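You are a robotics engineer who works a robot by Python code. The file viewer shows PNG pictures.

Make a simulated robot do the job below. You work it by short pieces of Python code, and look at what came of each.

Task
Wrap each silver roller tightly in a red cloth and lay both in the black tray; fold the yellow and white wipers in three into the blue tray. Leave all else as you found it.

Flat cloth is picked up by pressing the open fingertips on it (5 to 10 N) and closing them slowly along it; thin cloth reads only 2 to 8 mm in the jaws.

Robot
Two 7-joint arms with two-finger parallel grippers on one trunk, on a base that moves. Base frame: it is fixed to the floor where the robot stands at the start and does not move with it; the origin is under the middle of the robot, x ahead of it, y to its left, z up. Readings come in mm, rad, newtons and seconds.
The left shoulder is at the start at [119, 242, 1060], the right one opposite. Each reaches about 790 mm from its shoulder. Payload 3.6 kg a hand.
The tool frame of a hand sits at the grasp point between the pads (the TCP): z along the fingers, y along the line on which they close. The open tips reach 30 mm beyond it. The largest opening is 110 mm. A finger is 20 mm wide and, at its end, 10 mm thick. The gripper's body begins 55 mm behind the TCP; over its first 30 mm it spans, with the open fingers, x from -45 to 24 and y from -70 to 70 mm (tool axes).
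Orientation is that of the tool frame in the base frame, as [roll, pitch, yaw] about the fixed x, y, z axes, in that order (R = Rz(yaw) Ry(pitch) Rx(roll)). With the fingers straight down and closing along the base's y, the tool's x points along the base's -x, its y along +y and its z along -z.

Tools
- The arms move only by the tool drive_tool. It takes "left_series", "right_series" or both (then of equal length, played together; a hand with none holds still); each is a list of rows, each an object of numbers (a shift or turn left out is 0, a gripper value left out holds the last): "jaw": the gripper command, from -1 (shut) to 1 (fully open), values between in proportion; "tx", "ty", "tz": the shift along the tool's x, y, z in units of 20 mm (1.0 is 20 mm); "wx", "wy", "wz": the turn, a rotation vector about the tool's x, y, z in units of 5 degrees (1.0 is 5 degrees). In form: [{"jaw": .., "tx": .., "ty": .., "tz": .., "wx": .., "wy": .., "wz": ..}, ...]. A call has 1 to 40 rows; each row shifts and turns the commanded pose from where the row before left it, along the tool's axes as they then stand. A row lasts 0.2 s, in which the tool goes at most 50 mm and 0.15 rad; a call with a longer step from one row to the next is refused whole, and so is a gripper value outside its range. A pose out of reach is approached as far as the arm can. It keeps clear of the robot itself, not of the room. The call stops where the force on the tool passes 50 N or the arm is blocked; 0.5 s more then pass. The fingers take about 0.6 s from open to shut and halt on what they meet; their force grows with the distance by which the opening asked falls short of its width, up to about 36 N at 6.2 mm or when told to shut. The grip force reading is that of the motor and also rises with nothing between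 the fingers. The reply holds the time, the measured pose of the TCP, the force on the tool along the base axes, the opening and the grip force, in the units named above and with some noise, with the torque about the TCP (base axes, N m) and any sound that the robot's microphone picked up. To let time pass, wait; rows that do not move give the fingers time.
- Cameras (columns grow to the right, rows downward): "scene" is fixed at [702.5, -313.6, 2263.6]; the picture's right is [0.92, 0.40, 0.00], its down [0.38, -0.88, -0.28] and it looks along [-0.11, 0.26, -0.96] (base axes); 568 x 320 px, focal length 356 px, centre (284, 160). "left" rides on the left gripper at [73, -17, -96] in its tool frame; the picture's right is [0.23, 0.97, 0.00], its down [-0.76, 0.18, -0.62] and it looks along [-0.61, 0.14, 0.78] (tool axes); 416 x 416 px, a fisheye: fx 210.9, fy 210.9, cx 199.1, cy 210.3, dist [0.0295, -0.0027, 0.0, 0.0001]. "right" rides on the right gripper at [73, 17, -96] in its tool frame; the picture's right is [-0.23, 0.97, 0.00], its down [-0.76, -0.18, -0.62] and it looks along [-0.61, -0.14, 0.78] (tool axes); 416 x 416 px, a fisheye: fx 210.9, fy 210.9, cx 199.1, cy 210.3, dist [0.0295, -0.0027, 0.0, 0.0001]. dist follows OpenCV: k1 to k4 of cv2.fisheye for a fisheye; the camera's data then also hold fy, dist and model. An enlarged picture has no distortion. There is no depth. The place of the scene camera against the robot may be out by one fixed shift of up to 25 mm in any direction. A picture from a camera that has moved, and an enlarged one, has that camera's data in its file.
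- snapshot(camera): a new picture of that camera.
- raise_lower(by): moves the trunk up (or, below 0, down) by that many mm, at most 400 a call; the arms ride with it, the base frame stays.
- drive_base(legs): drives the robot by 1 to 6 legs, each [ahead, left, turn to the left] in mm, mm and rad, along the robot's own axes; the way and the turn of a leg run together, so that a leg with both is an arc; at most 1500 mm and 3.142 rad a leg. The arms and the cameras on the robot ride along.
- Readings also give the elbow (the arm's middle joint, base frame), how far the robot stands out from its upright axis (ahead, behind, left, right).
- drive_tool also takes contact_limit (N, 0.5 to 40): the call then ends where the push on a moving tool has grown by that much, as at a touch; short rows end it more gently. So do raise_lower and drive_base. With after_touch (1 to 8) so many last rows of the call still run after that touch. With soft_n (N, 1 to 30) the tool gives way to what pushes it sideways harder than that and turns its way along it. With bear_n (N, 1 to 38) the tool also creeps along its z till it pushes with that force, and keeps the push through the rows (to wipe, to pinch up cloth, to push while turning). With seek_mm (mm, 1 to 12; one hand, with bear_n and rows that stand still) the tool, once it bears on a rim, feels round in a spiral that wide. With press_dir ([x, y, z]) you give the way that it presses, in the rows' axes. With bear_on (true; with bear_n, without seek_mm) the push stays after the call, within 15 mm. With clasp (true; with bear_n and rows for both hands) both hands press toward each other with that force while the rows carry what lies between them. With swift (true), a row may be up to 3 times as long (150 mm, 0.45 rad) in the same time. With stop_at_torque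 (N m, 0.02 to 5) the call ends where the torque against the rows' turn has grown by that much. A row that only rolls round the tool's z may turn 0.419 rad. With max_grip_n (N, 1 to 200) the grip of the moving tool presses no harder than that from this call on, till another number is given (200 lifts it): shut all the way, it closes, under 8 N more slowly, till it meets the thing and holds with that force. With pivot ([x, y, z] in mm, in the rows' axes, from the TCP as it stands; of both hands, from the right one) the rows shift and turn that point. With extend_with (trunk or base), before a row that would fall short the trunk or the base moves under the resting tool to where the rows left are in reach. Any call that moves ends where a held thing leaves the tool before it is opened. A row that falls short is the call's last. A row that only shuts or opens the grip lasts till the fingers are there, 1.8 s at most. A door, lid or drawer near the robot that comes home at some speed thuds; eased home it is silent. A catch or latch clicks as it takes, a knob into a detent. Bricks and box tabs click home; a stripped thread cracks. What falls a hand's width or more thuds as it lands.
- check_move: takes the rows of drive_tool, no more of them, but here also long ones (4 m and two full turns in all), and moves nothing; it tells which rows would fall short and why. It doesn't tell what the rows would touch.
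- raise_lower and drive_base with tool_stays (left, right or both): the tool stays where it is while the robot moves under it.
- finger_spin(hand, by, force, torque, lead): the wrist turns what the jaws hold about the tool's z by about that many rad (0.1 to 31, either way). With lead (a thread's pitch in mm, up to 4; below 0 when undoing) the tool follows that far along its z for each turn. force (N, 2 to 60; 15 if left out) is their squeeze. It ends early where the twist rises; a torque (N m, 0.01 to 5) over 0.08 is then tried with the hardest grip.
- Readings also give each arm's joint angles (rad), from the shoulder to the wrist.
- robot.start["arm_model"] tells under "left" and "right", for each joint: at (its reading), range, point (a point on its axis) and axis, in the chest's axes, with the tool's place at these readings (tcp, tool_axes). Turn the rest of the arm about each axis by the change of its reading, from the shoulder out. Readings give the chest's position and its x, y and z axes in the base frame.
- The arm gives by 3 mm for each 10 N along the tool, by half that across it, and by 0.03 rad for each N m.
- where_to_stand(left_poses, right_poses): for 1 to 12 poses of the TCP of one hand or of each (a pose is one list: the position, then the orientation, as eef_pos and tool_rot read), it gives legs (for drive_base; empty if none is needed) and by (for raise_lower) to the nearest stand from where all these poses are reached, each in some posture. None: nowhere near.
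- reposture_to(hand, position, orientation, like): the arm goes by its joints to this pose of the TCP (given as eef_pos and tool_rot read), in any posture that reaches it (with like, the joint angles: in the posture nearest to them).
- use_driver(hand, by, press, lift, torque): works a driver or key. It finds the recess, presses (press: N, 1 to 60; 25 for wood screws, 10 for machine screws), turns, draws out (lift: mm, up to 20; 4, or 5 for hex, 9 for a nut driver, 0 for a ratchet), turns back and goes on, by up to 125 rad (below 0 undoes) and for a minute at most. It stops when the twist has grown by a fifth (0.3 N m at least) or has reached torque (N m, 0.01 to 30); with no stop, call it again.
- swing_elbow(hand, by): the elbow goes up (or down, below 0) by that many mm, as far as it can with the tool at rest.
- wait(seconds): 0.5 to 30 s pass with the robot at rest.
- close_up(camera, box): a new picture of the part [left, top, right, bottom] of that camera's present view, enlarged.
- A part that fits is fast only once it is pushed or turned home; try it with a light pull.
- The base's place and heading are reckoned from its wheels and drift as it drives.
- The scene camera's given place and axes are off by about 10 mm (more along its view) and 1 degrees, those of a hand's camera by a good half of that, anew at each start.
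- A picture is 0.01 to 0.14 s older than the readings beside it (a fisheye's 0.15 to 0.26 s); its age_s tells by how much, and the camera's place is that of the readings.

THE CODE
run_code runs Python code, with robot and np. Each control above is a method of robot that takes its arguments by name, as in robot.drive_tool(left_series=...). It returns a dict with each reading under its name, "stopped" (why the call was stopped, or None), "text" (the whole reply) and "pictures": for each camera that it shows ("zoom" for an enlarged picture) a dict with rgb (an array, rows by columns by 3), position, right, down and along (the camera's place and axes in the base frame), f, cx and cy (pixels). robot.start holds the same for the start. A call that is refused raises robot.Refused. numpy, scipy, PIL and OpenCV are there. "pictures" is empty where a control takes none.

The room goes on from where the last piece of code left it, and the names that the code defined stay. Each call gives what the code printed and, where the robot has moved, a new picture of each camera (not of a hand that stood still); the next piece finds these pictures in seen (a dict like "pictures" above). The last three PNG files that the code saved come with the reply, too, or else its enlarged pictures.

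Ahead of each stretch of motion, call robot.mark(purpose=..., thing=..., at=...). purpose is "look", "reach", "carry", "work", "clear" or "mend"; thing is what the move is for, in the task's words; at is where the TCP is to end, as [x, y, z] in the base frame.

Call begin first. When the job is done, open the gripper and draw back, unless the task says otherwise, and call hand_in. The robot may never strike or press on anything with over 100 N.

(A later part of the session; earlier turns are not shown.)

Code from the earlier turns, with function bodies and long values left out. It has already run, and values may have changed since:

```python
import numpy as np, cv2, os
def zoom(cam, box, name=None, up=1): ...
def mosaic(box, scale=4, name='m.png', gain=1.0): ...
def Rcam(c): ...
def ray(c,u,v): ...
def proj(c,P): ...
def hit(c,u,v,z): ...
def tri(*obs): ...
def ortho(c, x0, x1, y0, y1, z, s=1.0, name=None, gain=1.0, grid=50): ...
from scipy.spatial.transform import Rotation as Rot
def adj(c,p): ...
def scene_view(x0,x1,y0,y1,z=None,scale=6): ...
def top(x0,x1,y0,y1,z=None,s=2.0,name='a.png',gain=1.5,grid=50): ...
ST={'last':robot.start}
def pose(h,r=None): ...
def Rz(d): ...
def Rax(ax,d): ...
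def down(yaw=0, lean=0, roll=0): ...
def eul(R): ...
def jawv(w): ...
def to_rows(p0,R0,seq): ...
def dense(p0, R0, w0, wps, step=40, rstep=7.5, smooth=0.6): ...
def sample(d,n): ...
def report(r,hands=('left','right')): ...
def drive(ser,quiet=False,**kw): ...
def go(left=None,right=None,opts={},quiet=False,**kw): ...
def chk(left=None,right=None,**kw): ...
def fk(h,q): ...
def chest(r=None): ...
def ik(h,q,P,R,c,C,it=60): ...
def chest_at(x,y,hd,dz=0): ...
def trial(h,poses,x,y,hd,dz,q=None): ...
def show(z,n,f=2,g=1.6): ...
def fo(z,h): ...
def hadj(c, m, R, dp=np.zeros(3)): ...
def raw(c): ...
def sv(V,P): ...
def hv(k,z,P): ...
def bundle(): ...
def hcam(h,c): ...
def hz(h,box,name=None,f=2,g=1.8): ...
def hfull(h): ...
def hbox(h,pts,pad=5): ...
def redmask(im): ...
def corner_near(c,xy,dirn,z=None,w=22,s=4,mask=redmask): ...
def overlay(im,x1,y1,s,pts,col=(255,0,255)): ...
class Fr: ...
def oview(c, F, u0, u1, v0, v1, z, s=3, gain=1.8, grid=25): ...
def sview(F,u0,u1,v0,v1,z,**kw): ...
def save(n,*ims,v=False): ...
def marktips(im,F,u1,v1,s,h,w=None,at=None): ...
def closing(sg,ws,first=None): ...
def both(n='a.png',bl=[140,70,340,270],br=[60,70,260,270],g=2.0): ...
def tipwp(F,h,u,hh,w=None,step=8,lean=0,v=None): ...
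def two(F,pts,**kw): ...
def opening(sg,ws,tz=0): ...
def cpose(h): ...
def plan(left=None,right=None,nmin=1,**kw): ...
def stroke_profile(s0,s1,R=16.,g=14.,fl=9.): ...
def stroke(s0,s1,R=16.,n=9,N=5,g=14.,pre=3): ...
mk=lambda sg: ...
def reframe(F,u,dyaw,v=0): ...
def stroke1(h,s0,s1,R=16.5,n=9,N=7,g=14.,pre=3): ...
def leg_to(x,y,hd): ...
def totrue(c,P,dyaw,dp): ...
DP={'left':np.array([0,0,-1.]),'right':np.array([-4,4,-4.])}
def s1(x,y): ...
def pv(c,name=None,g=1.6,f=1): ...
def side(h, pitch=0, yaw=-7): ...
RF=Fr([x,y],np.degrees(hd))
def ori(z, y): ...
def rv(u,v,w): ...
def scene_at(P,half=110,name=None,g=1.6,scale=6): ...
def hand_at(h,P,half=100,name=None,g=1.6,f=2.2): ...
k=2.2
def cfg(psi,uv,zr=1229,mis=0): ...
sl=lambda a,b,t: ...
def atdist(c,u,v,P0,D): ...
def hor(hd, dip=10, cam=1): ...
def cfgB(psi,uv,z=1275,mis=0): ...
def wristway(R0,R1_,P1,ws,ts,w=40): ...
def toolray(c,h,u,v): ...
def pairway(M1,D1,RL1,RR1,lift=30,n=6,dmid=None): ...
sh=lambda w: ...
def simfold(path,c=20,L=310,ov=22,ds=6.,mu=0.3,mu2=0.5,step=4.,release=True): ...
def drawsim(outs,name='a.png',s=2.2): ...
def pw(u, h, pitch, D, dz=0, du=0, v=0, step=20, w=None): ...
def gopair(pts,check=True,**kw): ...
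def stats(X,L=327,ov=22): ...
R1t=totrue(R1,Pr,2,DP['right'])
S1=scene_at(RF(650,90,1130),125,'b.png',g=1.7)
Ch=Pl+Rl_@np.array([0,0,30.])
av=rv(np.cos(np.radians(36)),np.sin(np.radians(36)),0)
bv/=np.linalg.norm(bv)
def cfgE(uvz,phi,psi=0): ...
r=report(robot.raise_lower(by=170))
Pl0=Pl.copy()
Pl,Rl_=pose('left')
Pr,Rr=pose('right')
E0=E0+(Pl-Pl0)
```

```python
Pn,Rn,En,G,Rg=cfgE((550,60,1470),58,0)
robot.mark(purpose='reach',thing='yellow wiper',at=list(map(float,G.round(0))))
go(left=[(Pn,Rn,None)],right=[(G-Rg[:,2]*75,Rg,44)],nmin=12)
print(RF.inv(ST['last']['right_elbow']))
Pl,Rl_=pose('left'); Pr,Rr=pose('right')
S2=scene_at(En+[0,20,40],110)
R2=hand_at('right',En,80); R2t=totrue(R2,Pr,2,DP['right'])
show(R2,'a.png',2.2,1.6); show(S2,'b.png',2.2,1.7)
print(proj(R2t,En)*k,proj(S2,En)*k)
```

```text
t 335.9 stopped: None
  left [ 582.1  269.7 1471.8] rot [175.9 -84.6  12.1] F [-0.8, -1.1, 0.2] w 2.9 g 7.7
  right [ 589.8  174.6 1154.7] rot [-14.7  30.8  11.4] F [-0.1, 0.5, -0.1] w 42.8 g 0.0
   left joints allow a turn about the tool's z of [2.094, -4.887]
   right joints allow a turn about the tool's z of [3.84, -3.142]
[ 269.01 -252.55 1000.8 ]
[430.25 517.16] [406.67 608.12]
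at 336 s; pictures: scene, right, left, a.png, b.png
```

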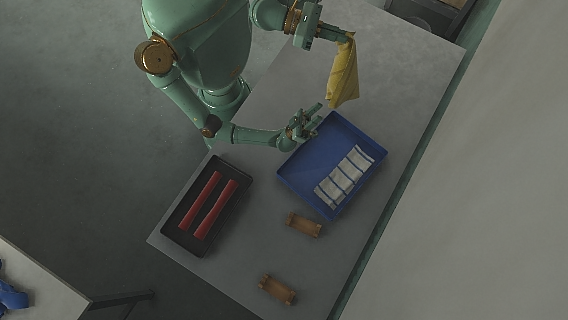

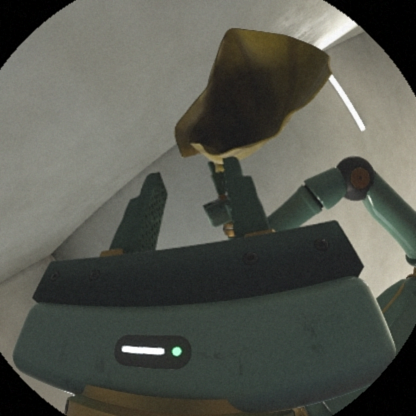

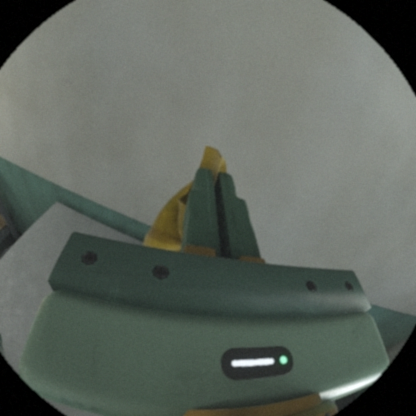

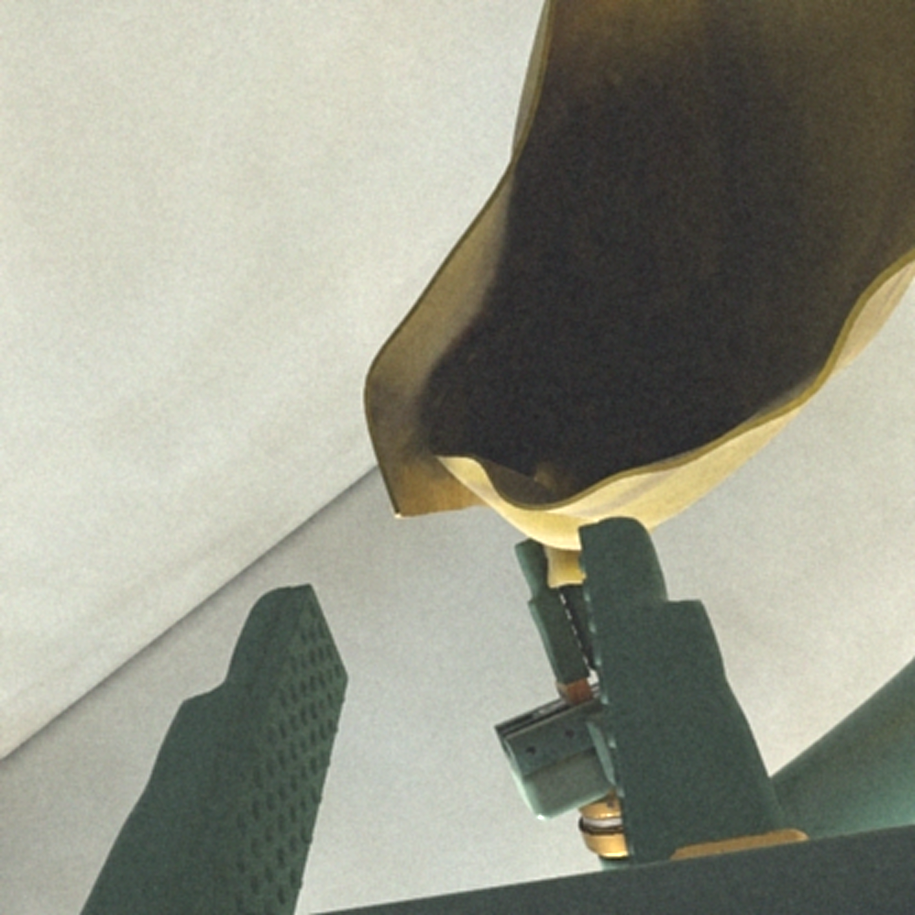

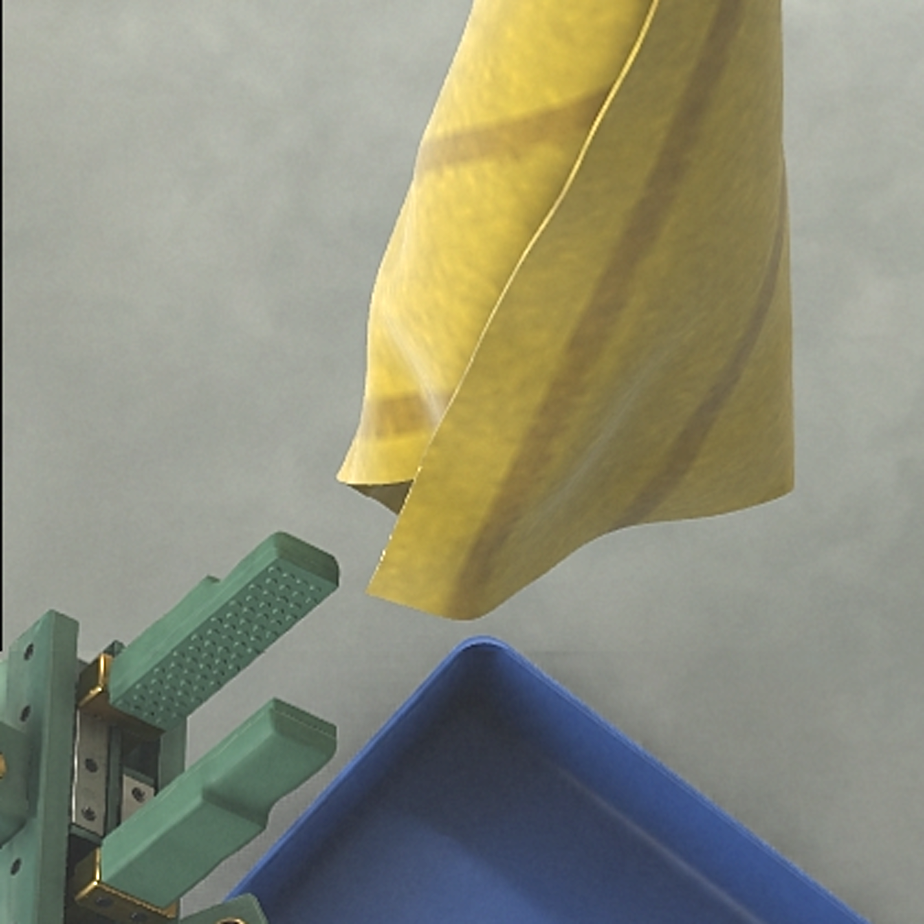

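```python
w=ST['last']['right_gripper_width']
for sg in(-1,1):
    print(sg,[ (proj(S2,Pr+Rr@np.array([x,sg*y,30.]))*k).round(0).tolist() for x,y in ((-10,w/2),(10,w/2),(10,w/2+10),(-10,w/2+10))])
E1,e=tri((R2,398/k,516/k),(S2,367/k,594/k)); print((Rr.T@(E1-Pr)).round(1),e)
E1,e=tri((R2t,398/k,516/k),(S2,367/k,594/k)); print(RF.inv(E1),e, np.linalg.norm(E1-Pl-30*Rl_[:,2]))
o,d=toolray(R2,'right',398/k,516/k)
for z in (65,70,75,80,85): print((o+d*(z-o[2])/d[2]).round(1))
```

```text
-1 [[273.0, 756.0], [338.0, 787.0], [336.0, 820.0], [272.0, 789.0]]
1 [[280.0, 618.0], [343.0, 650.0], [344.0, 618.0], [281.0, 587.0]]
[-14.1 -13.1  84.1] [9.4, 9.4]
[ 603.25   -2.42 1226.18] [7.2, 7.2] 255.62155789124864
[  2.8 -12.3  65. ]
[  0.8 -13.3  70. ]
[ -1.2 -14.4  75. ]
[ -3.2 -15.5  80. ]
[ -5.2 -16.6  85. ]
at 336 s; pictures: none, as the robot has not moved
```

```python
ofs=np.array([3,58])
for nm,a,b in [('E',(398,516),(367,594)),('EF 25',(367,400),(470,620)),('EF 60',(470,235),(560,565)),('EC',(470,507),(440,420))]:
    P,e=tri((R2,a[0]/k,a[1]/k),(S2,(b[0]+ofs[0])/k,(b[1]+ofs[1])/k)); print(nm,(Rr.T@(P-Pr)).round(1),e)
o,d=toolray(R2,'right',438/k,456/k)
for z in (100,115,130): print('D',(o+d*(z-o[2])/d[2]).round(1))
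R3=hand_at('right',En,40,'a.png',g=1.8)
```

```text
E [ -2.4 -10.3  64.9] [5.3, 5.3]
EF 25 [ 20.6 -11.1  72.7] [3.4, 3.4]
EF 60 [42.7 13.8 78.8] [2.6, 2.6]
EC [-25.5  -3.4 119.8] [4.6, 4.6]
D [  0.7  -6.6 100. ]
D [ -4.4  -8.9 115. ]
D [ -9.5 -11.1 130. ]
at 339 s; pictures: a.png
```

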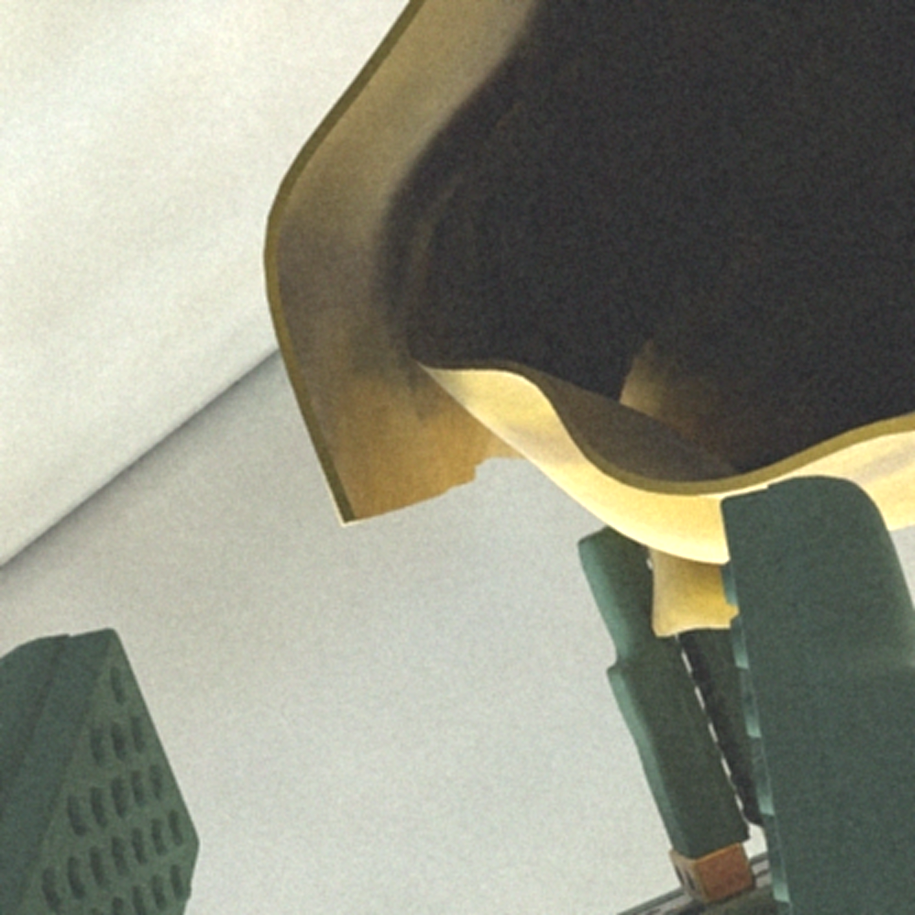

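```python
S3=scene_at(Pr+Rr@np.array([0,0,55.]),55); R3=hand_at('right',En,40)
im=show(S3,None,3,1.7).copy()
for sg in(-1,1):
    q=[proj(S3,Pr+Rr@np.array([x,sg*y,30.]))*3 for x,y in ((-10,w/2),(10,w/2),(10,w/2+10),(-10,w/2+10))]
    cv2.polylines(im,[np.round(q).astype(np.int32)],True,(255,0,0),1); print(np.round(q).tolist())
save('b.png',im); show(R3,'a.png',2.2,1.8)
```

```text
[[175.0, 454.0], [262.0, 497.0], [261.0, 542.0], [173.0, 499.0]]
[[184.0, 267.0], [269.0, 310.0], [271.0, 267.0], [186.0, 224.0]]
at 339 s; pictures: b.png, a.png
```

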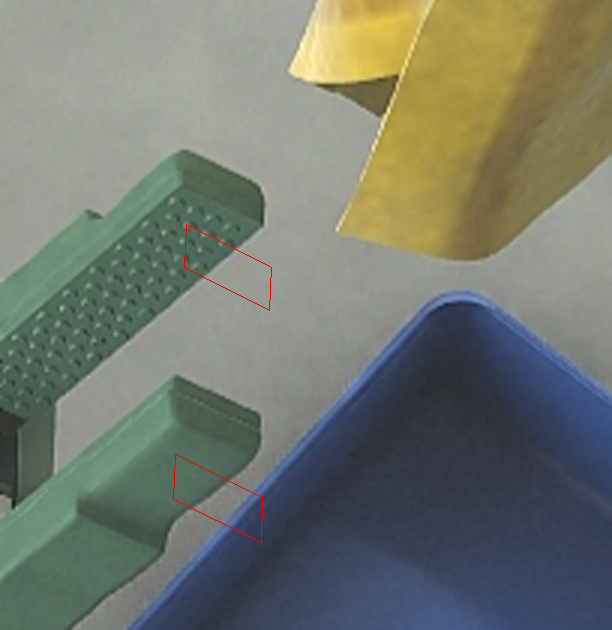

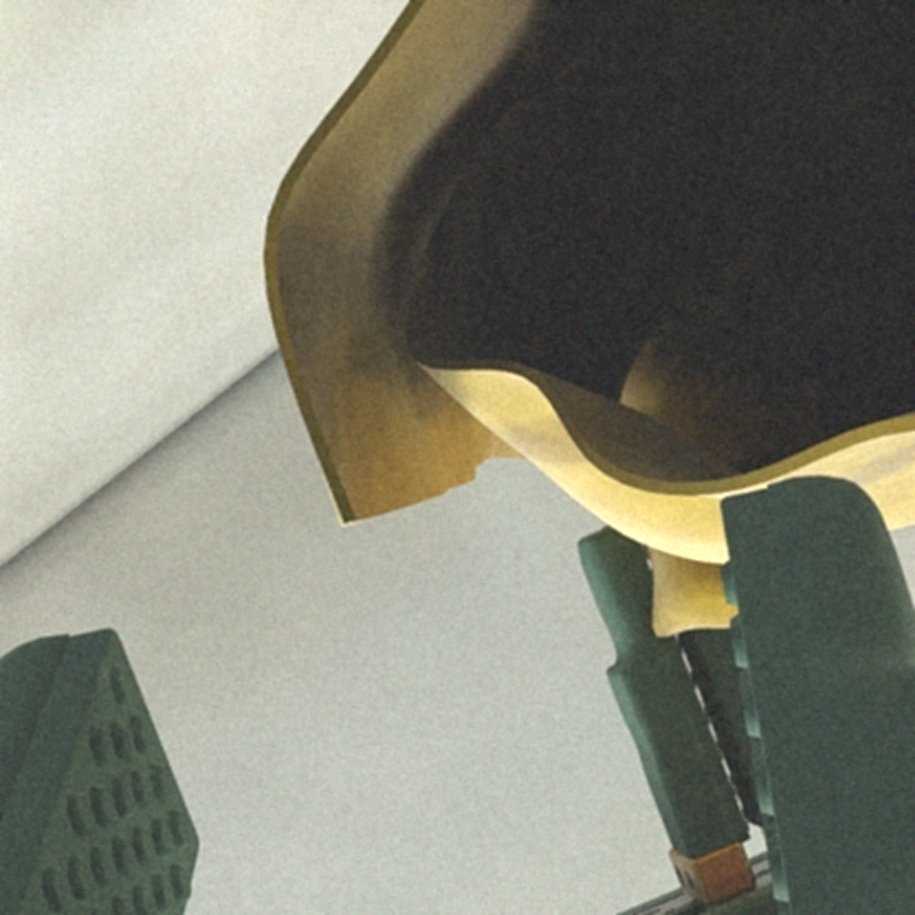

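```python
for nm,a,b in [('E',(346,523),(336,231)),('EF 25',(266,260),(470,261)),('EF',(283,185),(500,250))]:
    P,e=tri((R3,a[0]/k,a[1]/k),(S3,(b[0]+1)/3,(b[1]+80)/3)); print(nm,(Rr.T@(P-Pr)).round(1),e)
o,d=toolray(R3,'right',346/k,523/k)
for z in (60,65,70,75,80): print((o+d*(z-o[2])/d[2]).round(1))
```

```text
E [ -5.3 -11.7  70.9] [0.6, 0.6]
EF 25 [ 16.5 -13.7  81.1] [0.4, 0.4]
EF [ 21.4 -10.6  83.6] [0.7, 0.7]
[ 0.  -9.7 60. ]
[ -2.1 -10.7  65. ]
[ -4.3 -11.7  70. ]
[ -6.4 -12.7  75. ]
[ -8.6 -13.8  80. ]
at 339 s; pictures: none, as the robot has not moved
```

```python
dlt=np.array([3.5,-12,66]); Gp=Pr+Rr@dlt
robot.mark(purpose='reach',thing='yellow wiper',at=list(map(float,Gp.round(0))))
go(right=[(Pr+Rr@(dlt*[1,1,.45]),Rr,24,16),(Gp,Rr,24,14)],quiet=True)
r=drive({'right_series':[dict(jaw=-1),dict()]})
R4=hz('right',[110,80,270,240],'a.png',2.2,1.8); S4=scene_at(Gp,70,'b.png')
```

```text
t 340.9 stopped: None
  right [ 626.2  186.3 1210.3] rot [-14.4  30.8  11.7] F [0.0, 0.6, -0.1] w 1.9 g 35.8
   left_mean force [-0.78, -1.06, 0.18]
   right_mean force [0.03, 0.65, -0.1]
   right joints allow a turn about the tool's z of [3.665, -3.316]
at 342 s; pictures: scene, right, a.png, b.png
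```

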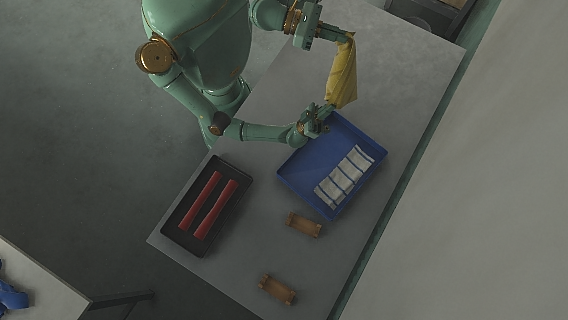

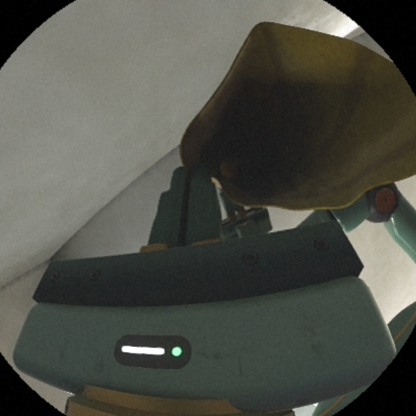

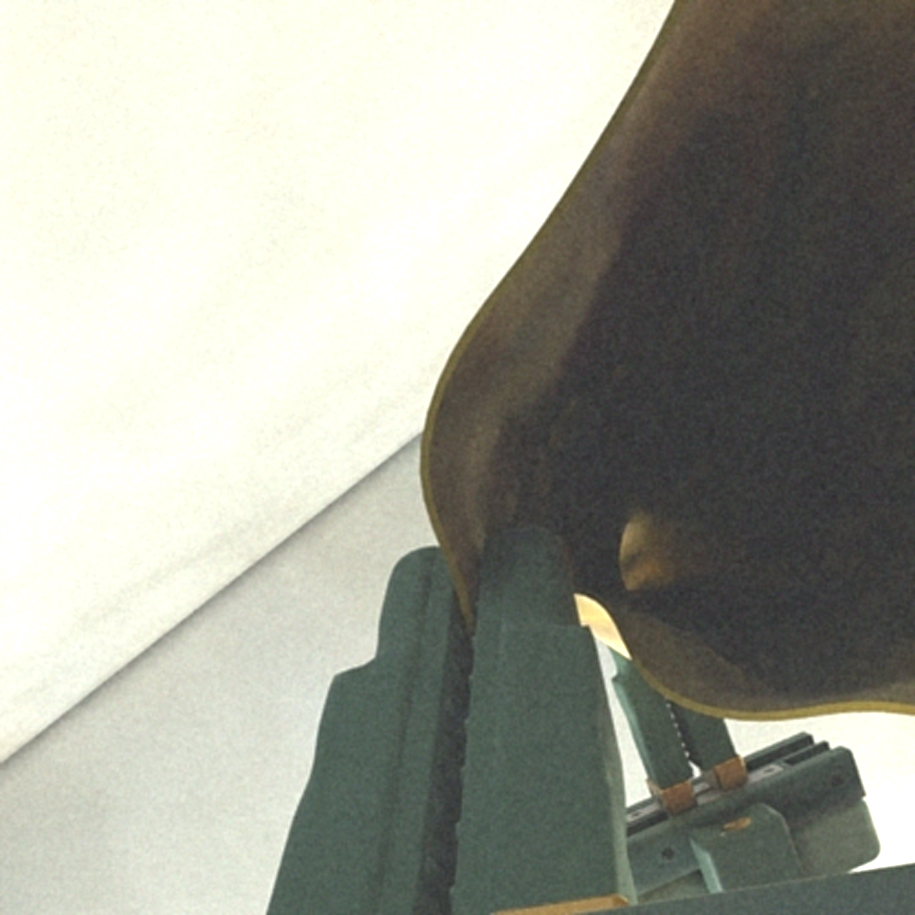

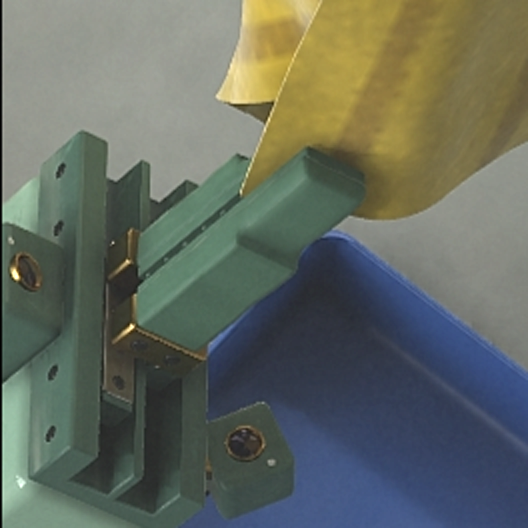

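```python
Pl,Rl_=pose('left'); Pr,Rr=pose('right')
RRe=hor(36,30,-1); RLm=hor(-5,10,1); RLv=hor(-40,12,-1)
l1=[(RF(545,150,1420),sl(Rl_,RLm,.5),None),(RF(540,185,1290),RLm,None)]
r1=[(RF(590,-30,1290),sl(Rr,RRe,.45),None),(RF(575,-45,1380),sl(Rr,RRe,.9),None)]
def roll(Rm,deg): return Rm@Rot.from_euler('z',deg,degrees=True).as_matrix()
l2=[(RF(520,190,1270),roll(hor(-12,10,1),-25),44),(RF(495,150,1220),roll(hor(-28,11,1),-100),44),(RF(480,105,1180),RLv,44)]
r=chk(left=l1+l2,right=r1+[(RF(570,-55,1400),RRe,None)])
r=chk(left=l1,right=r1,nmin=14)
```

```text
30 rows: every row is in reach
14 rows: every row is in reach
at 342 s; pictures: scene
```

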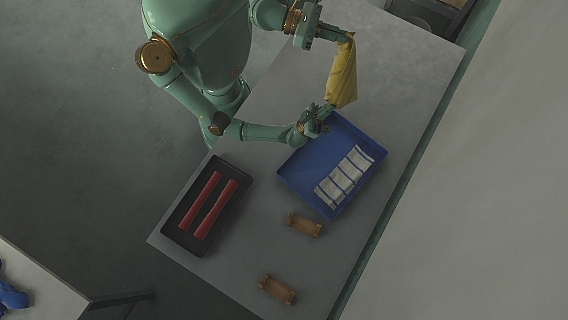

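```python
def tipdist(lw,rw,n):
    a=sample(dense(*pose('left'),0,lw),n); b=sample(dense(*pose('right'),0,rw),n)
    return [round(float(np.linalg.norm(p[0]+30*p[1][:,2]-q[0]-20*q[1][:,2]))) for p,q in zip(a,b)]
print(np.linalg.norm(Pl+30*Rl_[:,2]-Pr-20*Rr[:,2])); td=tipdist(l1,r1,14); print(td)
if max(td)<250:
    robot.mark(purpose='work',thing='yellow wiper',at=list(map(float,r1[-1][0].round(0))))
    go(left=l1,right=r1,nmin=14)
    Lf=hfull('left'); Rf=hfull('right')
    save('a.png',show(Lf,None,2.2,1.6),show(Rf,None,2.2,1.6))
    S=scene_at(RF(580,60,1200),240,'b.png')
```

```text
256.4857113223435
[243, 233, 224, 218, 215, 213, 206, 199, 195, 196, 200, 208, 220, 234]
t 345.6 stopped: None
  left [ 610.4  392.9 1290.4] rot [-179.3  -80.   -22.6] F [-0.7, -1.6, 0.4] w 2.9 g 7.6
  right [ 575.5  162.9 1380.1] rot [-176.1   68.8 -156.5] F [-0.2, 0.4, -0.1] w 1.9 g 36.1
   left joints allow a turn about the tool's z of [1.745, -5.76]
   right joints allow a turn about the tool's z of [2.094, -3.84]
at 347 s; pictures: scene, right, left, a.png, b.png
```

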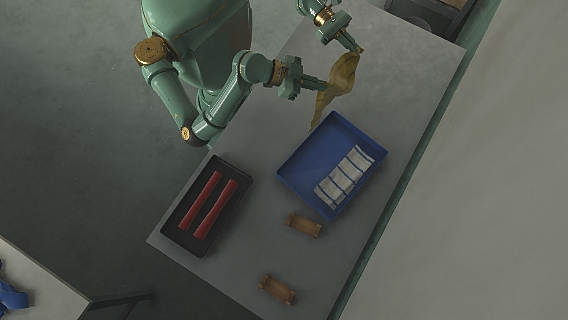

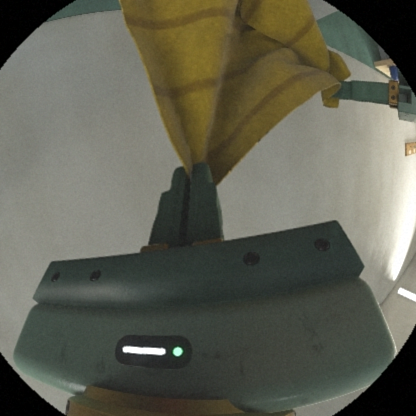

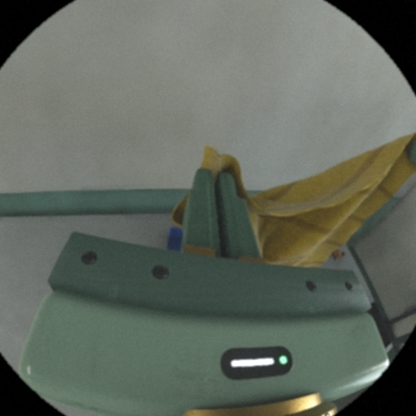

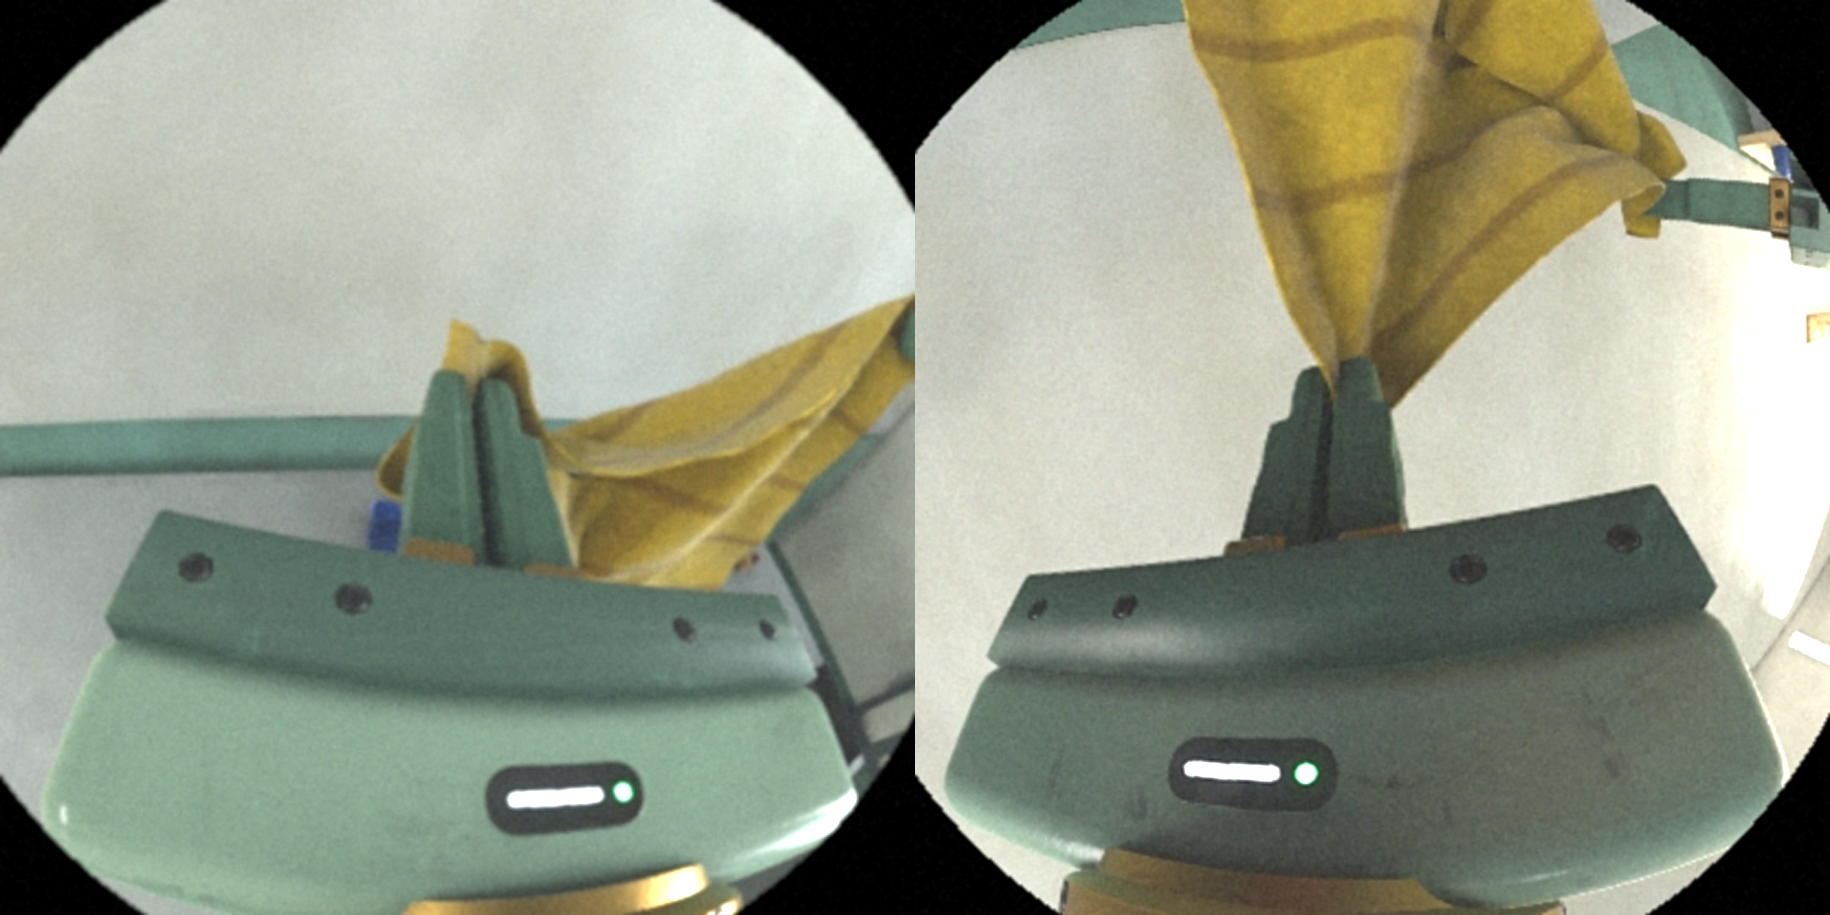

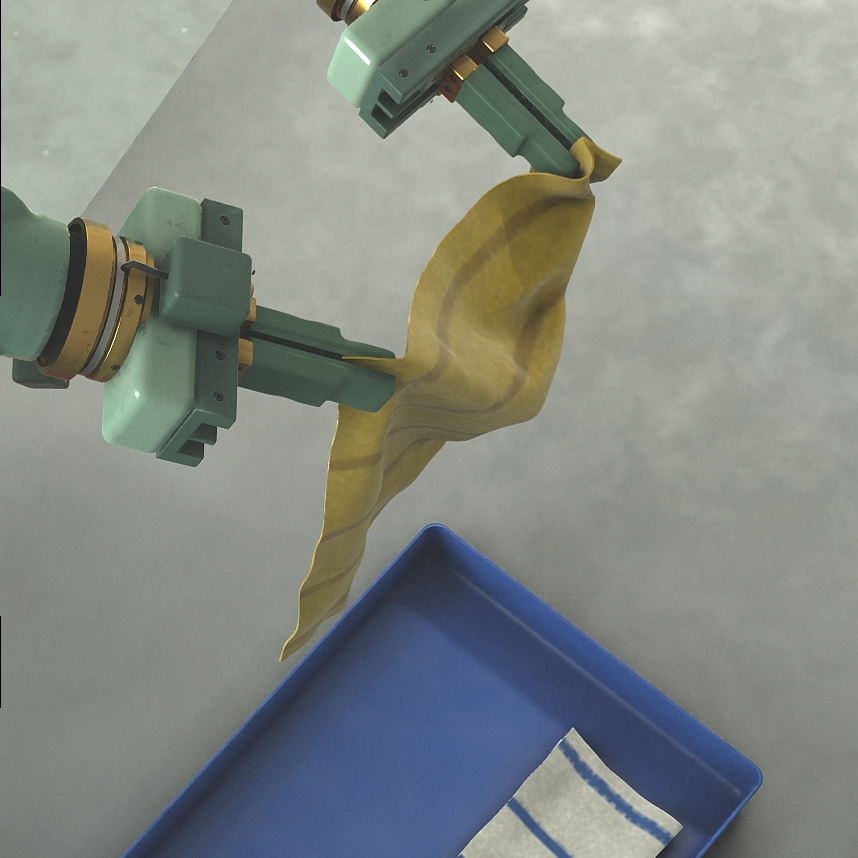

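```python
robot.mark(purpose='clear',thing='yellow wiper',at=list(map(float,RF(520,190,1270).round(0))))
drive({'left_series':[dict(jaw=jawv(40),tz=-.5),dict(tz=-.6)]},quiet=True)
l2=[(RF(500,180,1265),roll(hor(-14,10,1),-40),44),(RF(490,145,1220),roll(hor(-28,11,1),-110),44),(RF(480,105,1180),RLv,44)]
r2=[(RF(570,-55,1400),RRe,None)]
r=chk(left=l2,right=r2,rstep=8.3)
if 'every row' in r['text']:
    robot.mark(purpose='reach',thing='yellow wiper',at=list(map(float,RF(560,-20,1160).round(0))))
    go(left=l2,right=r2,rstep=8.3)
    Lf=hfull('left'); Rf=hfull('right')
    save('a.png',show(Lf,None,2.2,1.6),show(Rf,None,2.2,1.6))
    S=scene_at(RF(580,-20,1200),200,'b.png')
```

```text
22 rows: every row is in reach
t 352.8 stopped: None
  left [ 530.2  332.8 1179.4] rot [-179.9   77.8  122.9] F [-0.6, -1.6, 0.8] w 43.0 g 0.0
  right [ 568.7  153.6 1400. ] rot [ 179.7   59.8 -161.4] F [0.1, 0.2, 0.0] w 1.9 g 35.6
   left joints allow a turn about the tool's z of [5.585, -2.618]
   right joints allow a turn about the tool's z of [1.92, -4.014]
at 355 s; pictures: scene, right, left, a.png, b.png
```

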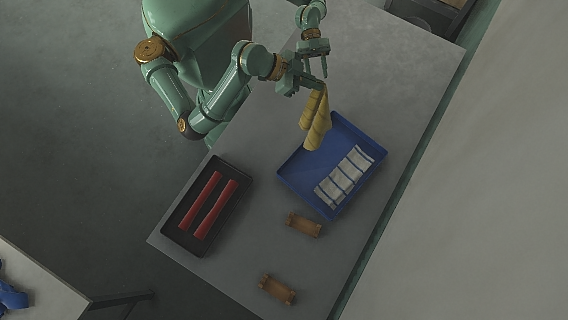

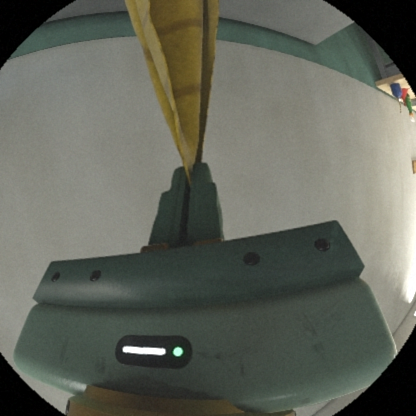

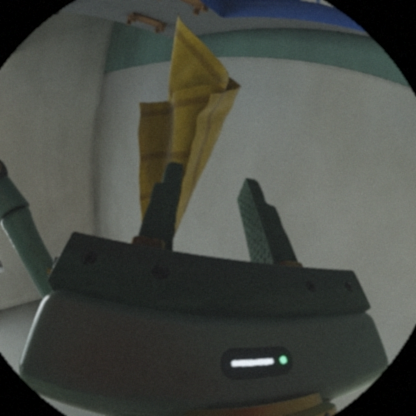

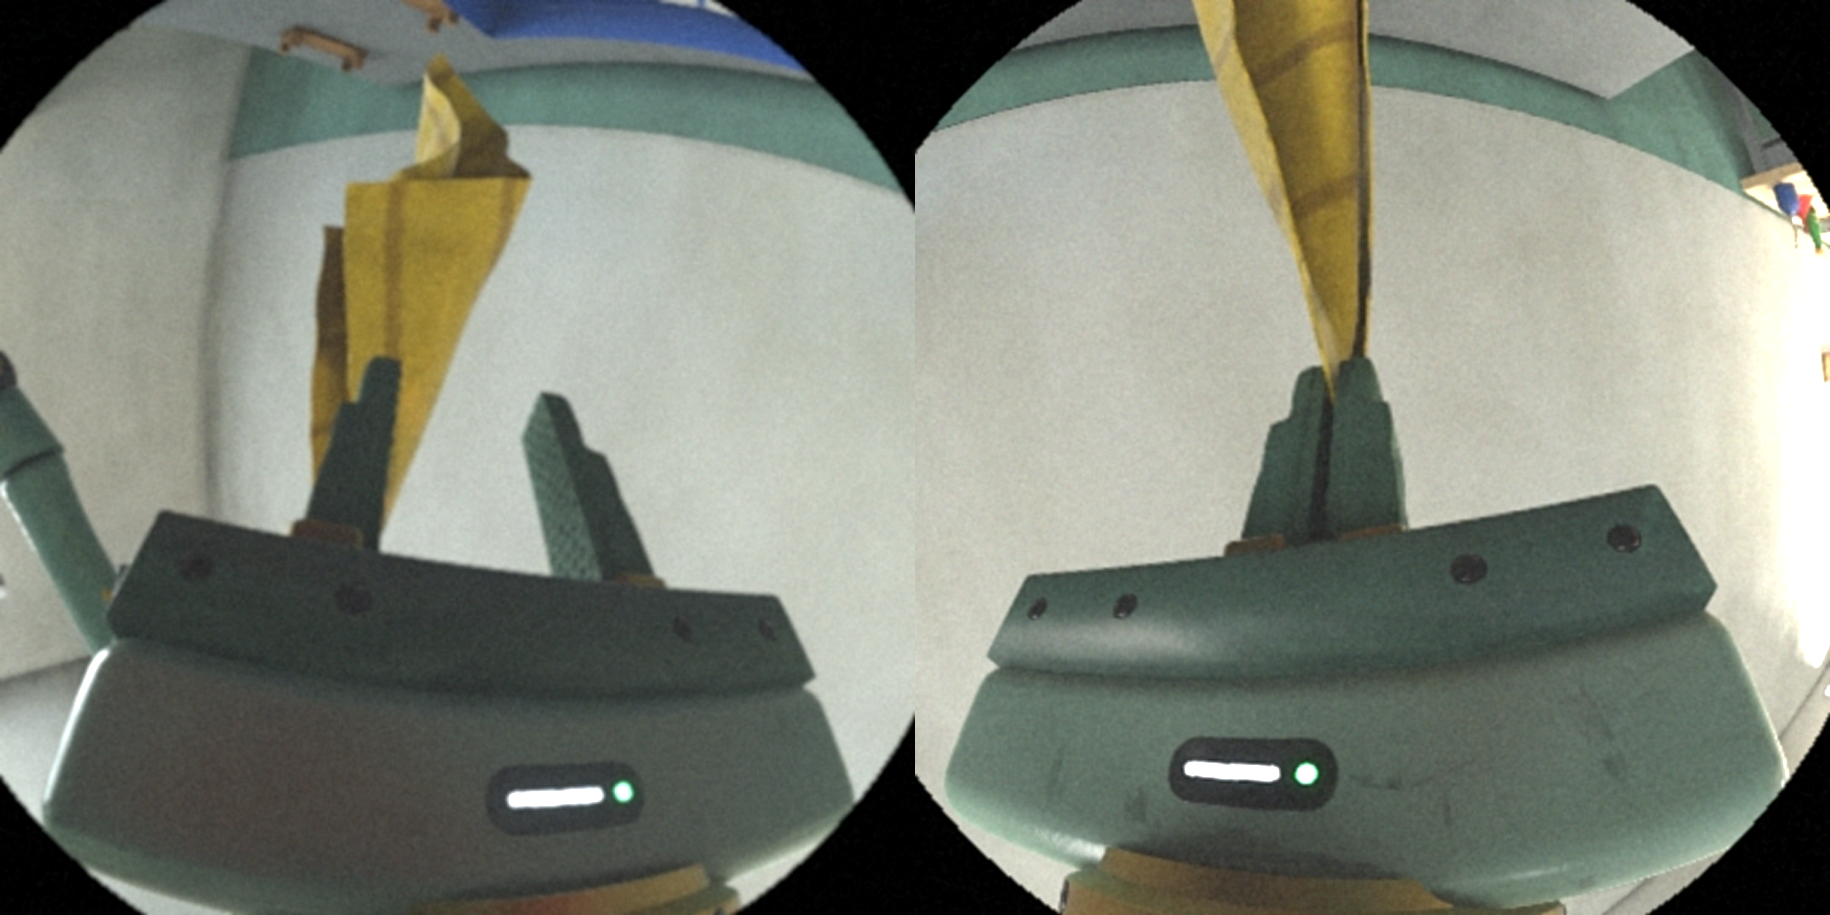

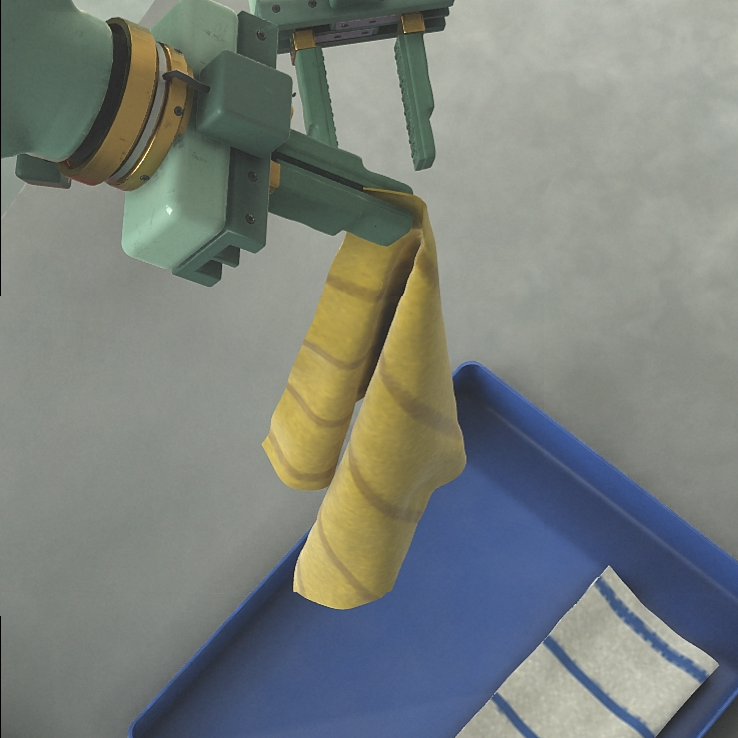

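```python
Pl,Rl_=pose('left'); Pr,Rr=pose('right')
S1=scene_at(RF(585,-40,1170),100); L1=hz('left',[100,10,290,200])
show(L1,'a.png',2.2,1.8); show(S1,'b.png',2.2,1.7)
R1=hz('right',[90,0,250,160],'c.png',2.2,1.8)
```

```text
at 356 s; pictures: a.png, b.png, c.png
```

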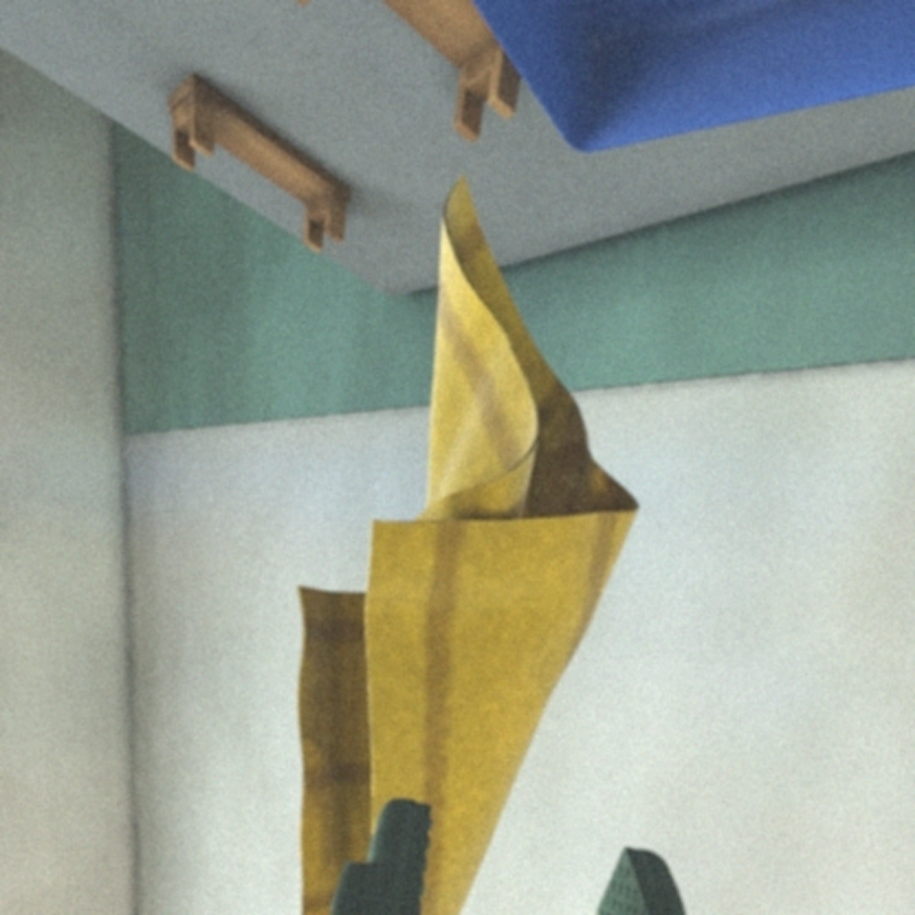

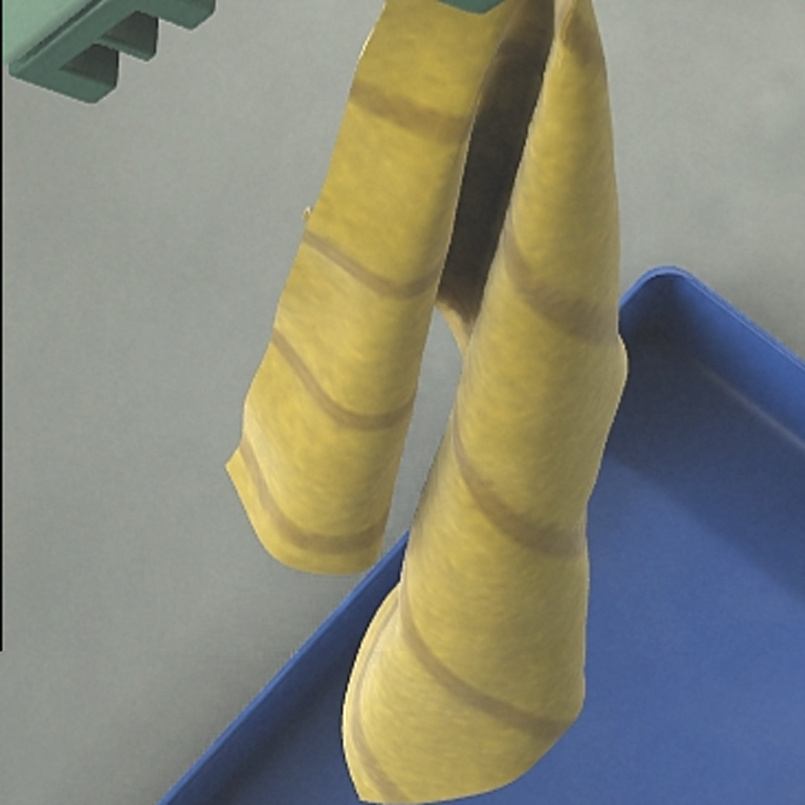

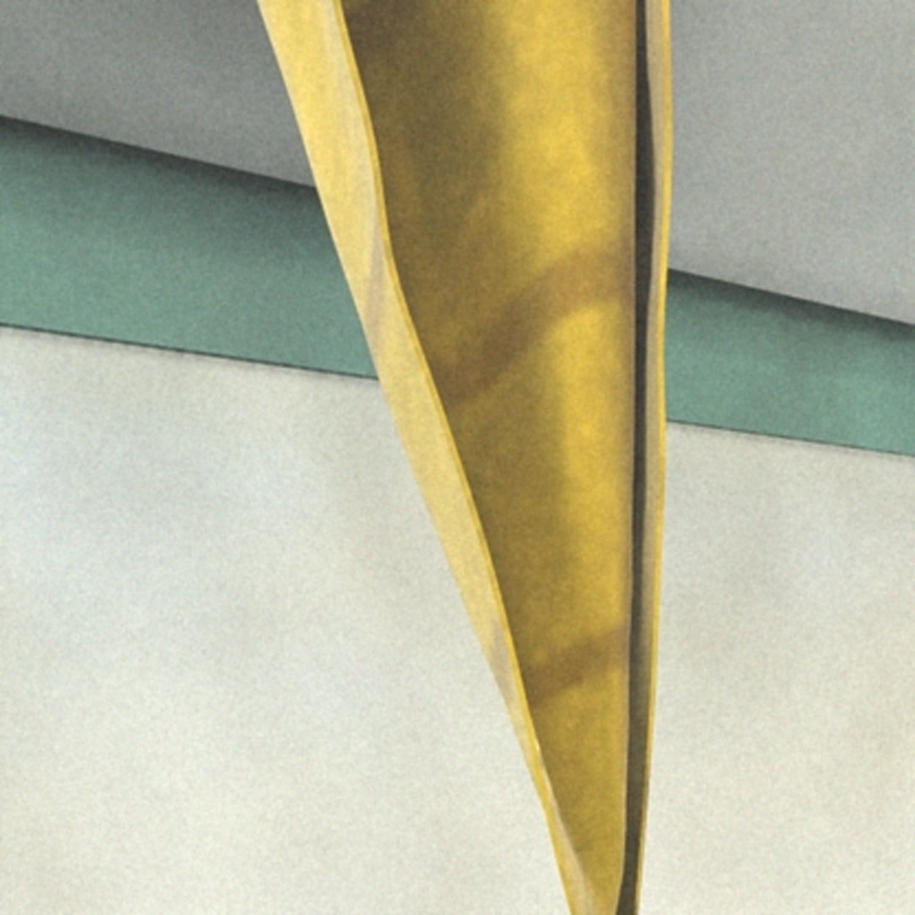

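```python
Eh=Pr+Rr@np.array([-9,0,4.])+DP['right']; print('E',RF.inv(Eh).round(0),RF.inv(L1['position']).round(0))
F1,e=tri((L1,299/k,586/k),(S1,225/k,467/k)); print('F',RF.inv(F1).round(0),e,np.linalg.norm(F1-Eh))
C1,e=tri((L1,372/k,520/k),(S1,306/k,212/k)); print('C',RF.inv(C1).round(0),e,np.linalg.norm(C1-Eh))
for sp in [(240,500),(258,540),(280,562),(320,573),(370,573)]:
    res=[(tri((S1,sp[0]/k,sp[1]/k),(L1,u/k,v/k)),(u,v)) for u,v in [(303,588),(310,589),(320,591),(330,592),(345,593),(364,593)]]
    b=min(res,key=lambda r:r[0][1][0]); print(sp,RF.inv(b[0][0]).round(0),b[0][1],b[1])
for nm,a,b in [('s5',(304,630),(244,445)),('s4',(303,775),(274,335))]:
    P,e=tri((L1,a[0]/k,a[1]/k),(S1,b[0]/k,b[1]/k)); print(nm,RF.inv(P).round(0),e,np.linalg.norm(P-Eh))
```

```text
E [ 572.  -48. 1402.] [ 381.  154. 1131.]
F [ 555.  -69. 1131.] [0.4, 0.4] 272.2331183490774
C [ 518.    7. 1112.] [0.8, 0.8] 299.9689508089624
(240, 500) [ 564.  -73. 1131.] [0.4, 0.4] (310, 589)
(258, 540) [ 574.  -79. 1131.] [0.1, 0.1] (320, 591)
(280, 562) [ 582.  -80. 1130.] [1.0, 1.0] (330, 592)
(320, 573) [ 592.  -74. 1127.] [0.7, 0.7] (364, 593)
(370, 573) [ 597.  -70. 1128.] [5.7, 5.7] (364, 593)
s5 [ 558.  -67. 1145.] [0.1, 0.1] 257.3999474897049
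s4 [ 558.  -59. 1200.] [0.1, 0.1] 202.46688467529677
at 356 s; pictures: none, as the robot has not moved
```

```python
Pn=RF(635,5,1400); Fn=F1+(Pn-Pr); Rg=hor(-3,6,-1); G=Fn-Rg@np.array([14,-4,5.])
lw=[(RF(480,40,1165),sl(Rl_,Rg,.55),44),(G-Rg[:,2]*72,Rg,44)]
rw=[(Pr+(Pn-Pr)*.85,Rr,None,20),(Pn,Rr,None,3.5)]
r=chk(left=lw+[(G,Rg,40)],right=rw,nmin=12); r=chk(left=lw,right=rw,nmin=11)
a=sample(dense(*pose('left'),44,lw),11); b=sample(dense(*pose('right'),0,rw),11)
for p,q in zip(a,b):
    Cq=C1+(q[0]-Pr); print((p[1].T@(Cq-p[0])).round(0),end=' ')
```

```text
12 rows: every row is in reach
11 rows: every row is in reach
[ 47. -34.  96.] [ 46. -17.  91.] [45.  1. 88.] [44. 19. 87.] [42. 36. 88.] [41. 47. 87.] [41. 51. 79.] [40. 54. 68.] [40. 58. 57.] [39. 63. 47.] [37. 70. 38.]
at 356 s; pictures: scene
```

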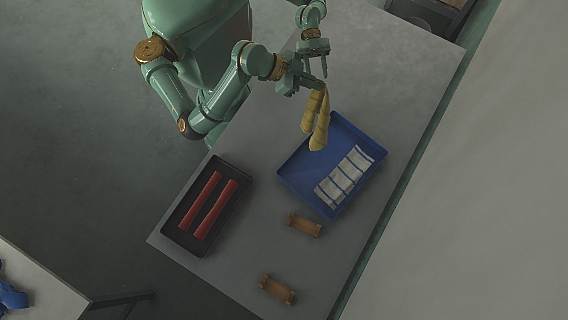

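```python
robot.mark(purpose='reach',thing='yellow wiper',at=list(map(float,G.round(0))))
go(left=lw,right=rw,nmin=11)
Pl,Rl_=pose('left'); Pr,Rr=pose('right')
_=scene_at(Fn,70); _=hfull('left')
print(RF.inv(ST['last']['left_elbow']))
```

```text
t 358.7 stopped: None
  left [ 560.4  211.4 1153. ] rot [-178.7   84.1  161.2] F [-1.0, -1.4, 0.4] w 43.0 g 0.0
  right [ 648.6  191.3 1399.6] rot [ 179.5   59.7 -161.5] F [0.0, -0.1, 0.1] w 1.9 g 36.0
   left joints allow a turn about the tool's z of [6.109, -0.873]
   right joints allow a turn about the tool's z of [2.269, -3.665]
[255.47 210.8  992.2 ]
at 359 s; pictures: scene, right, left, 882_zoom.png
```

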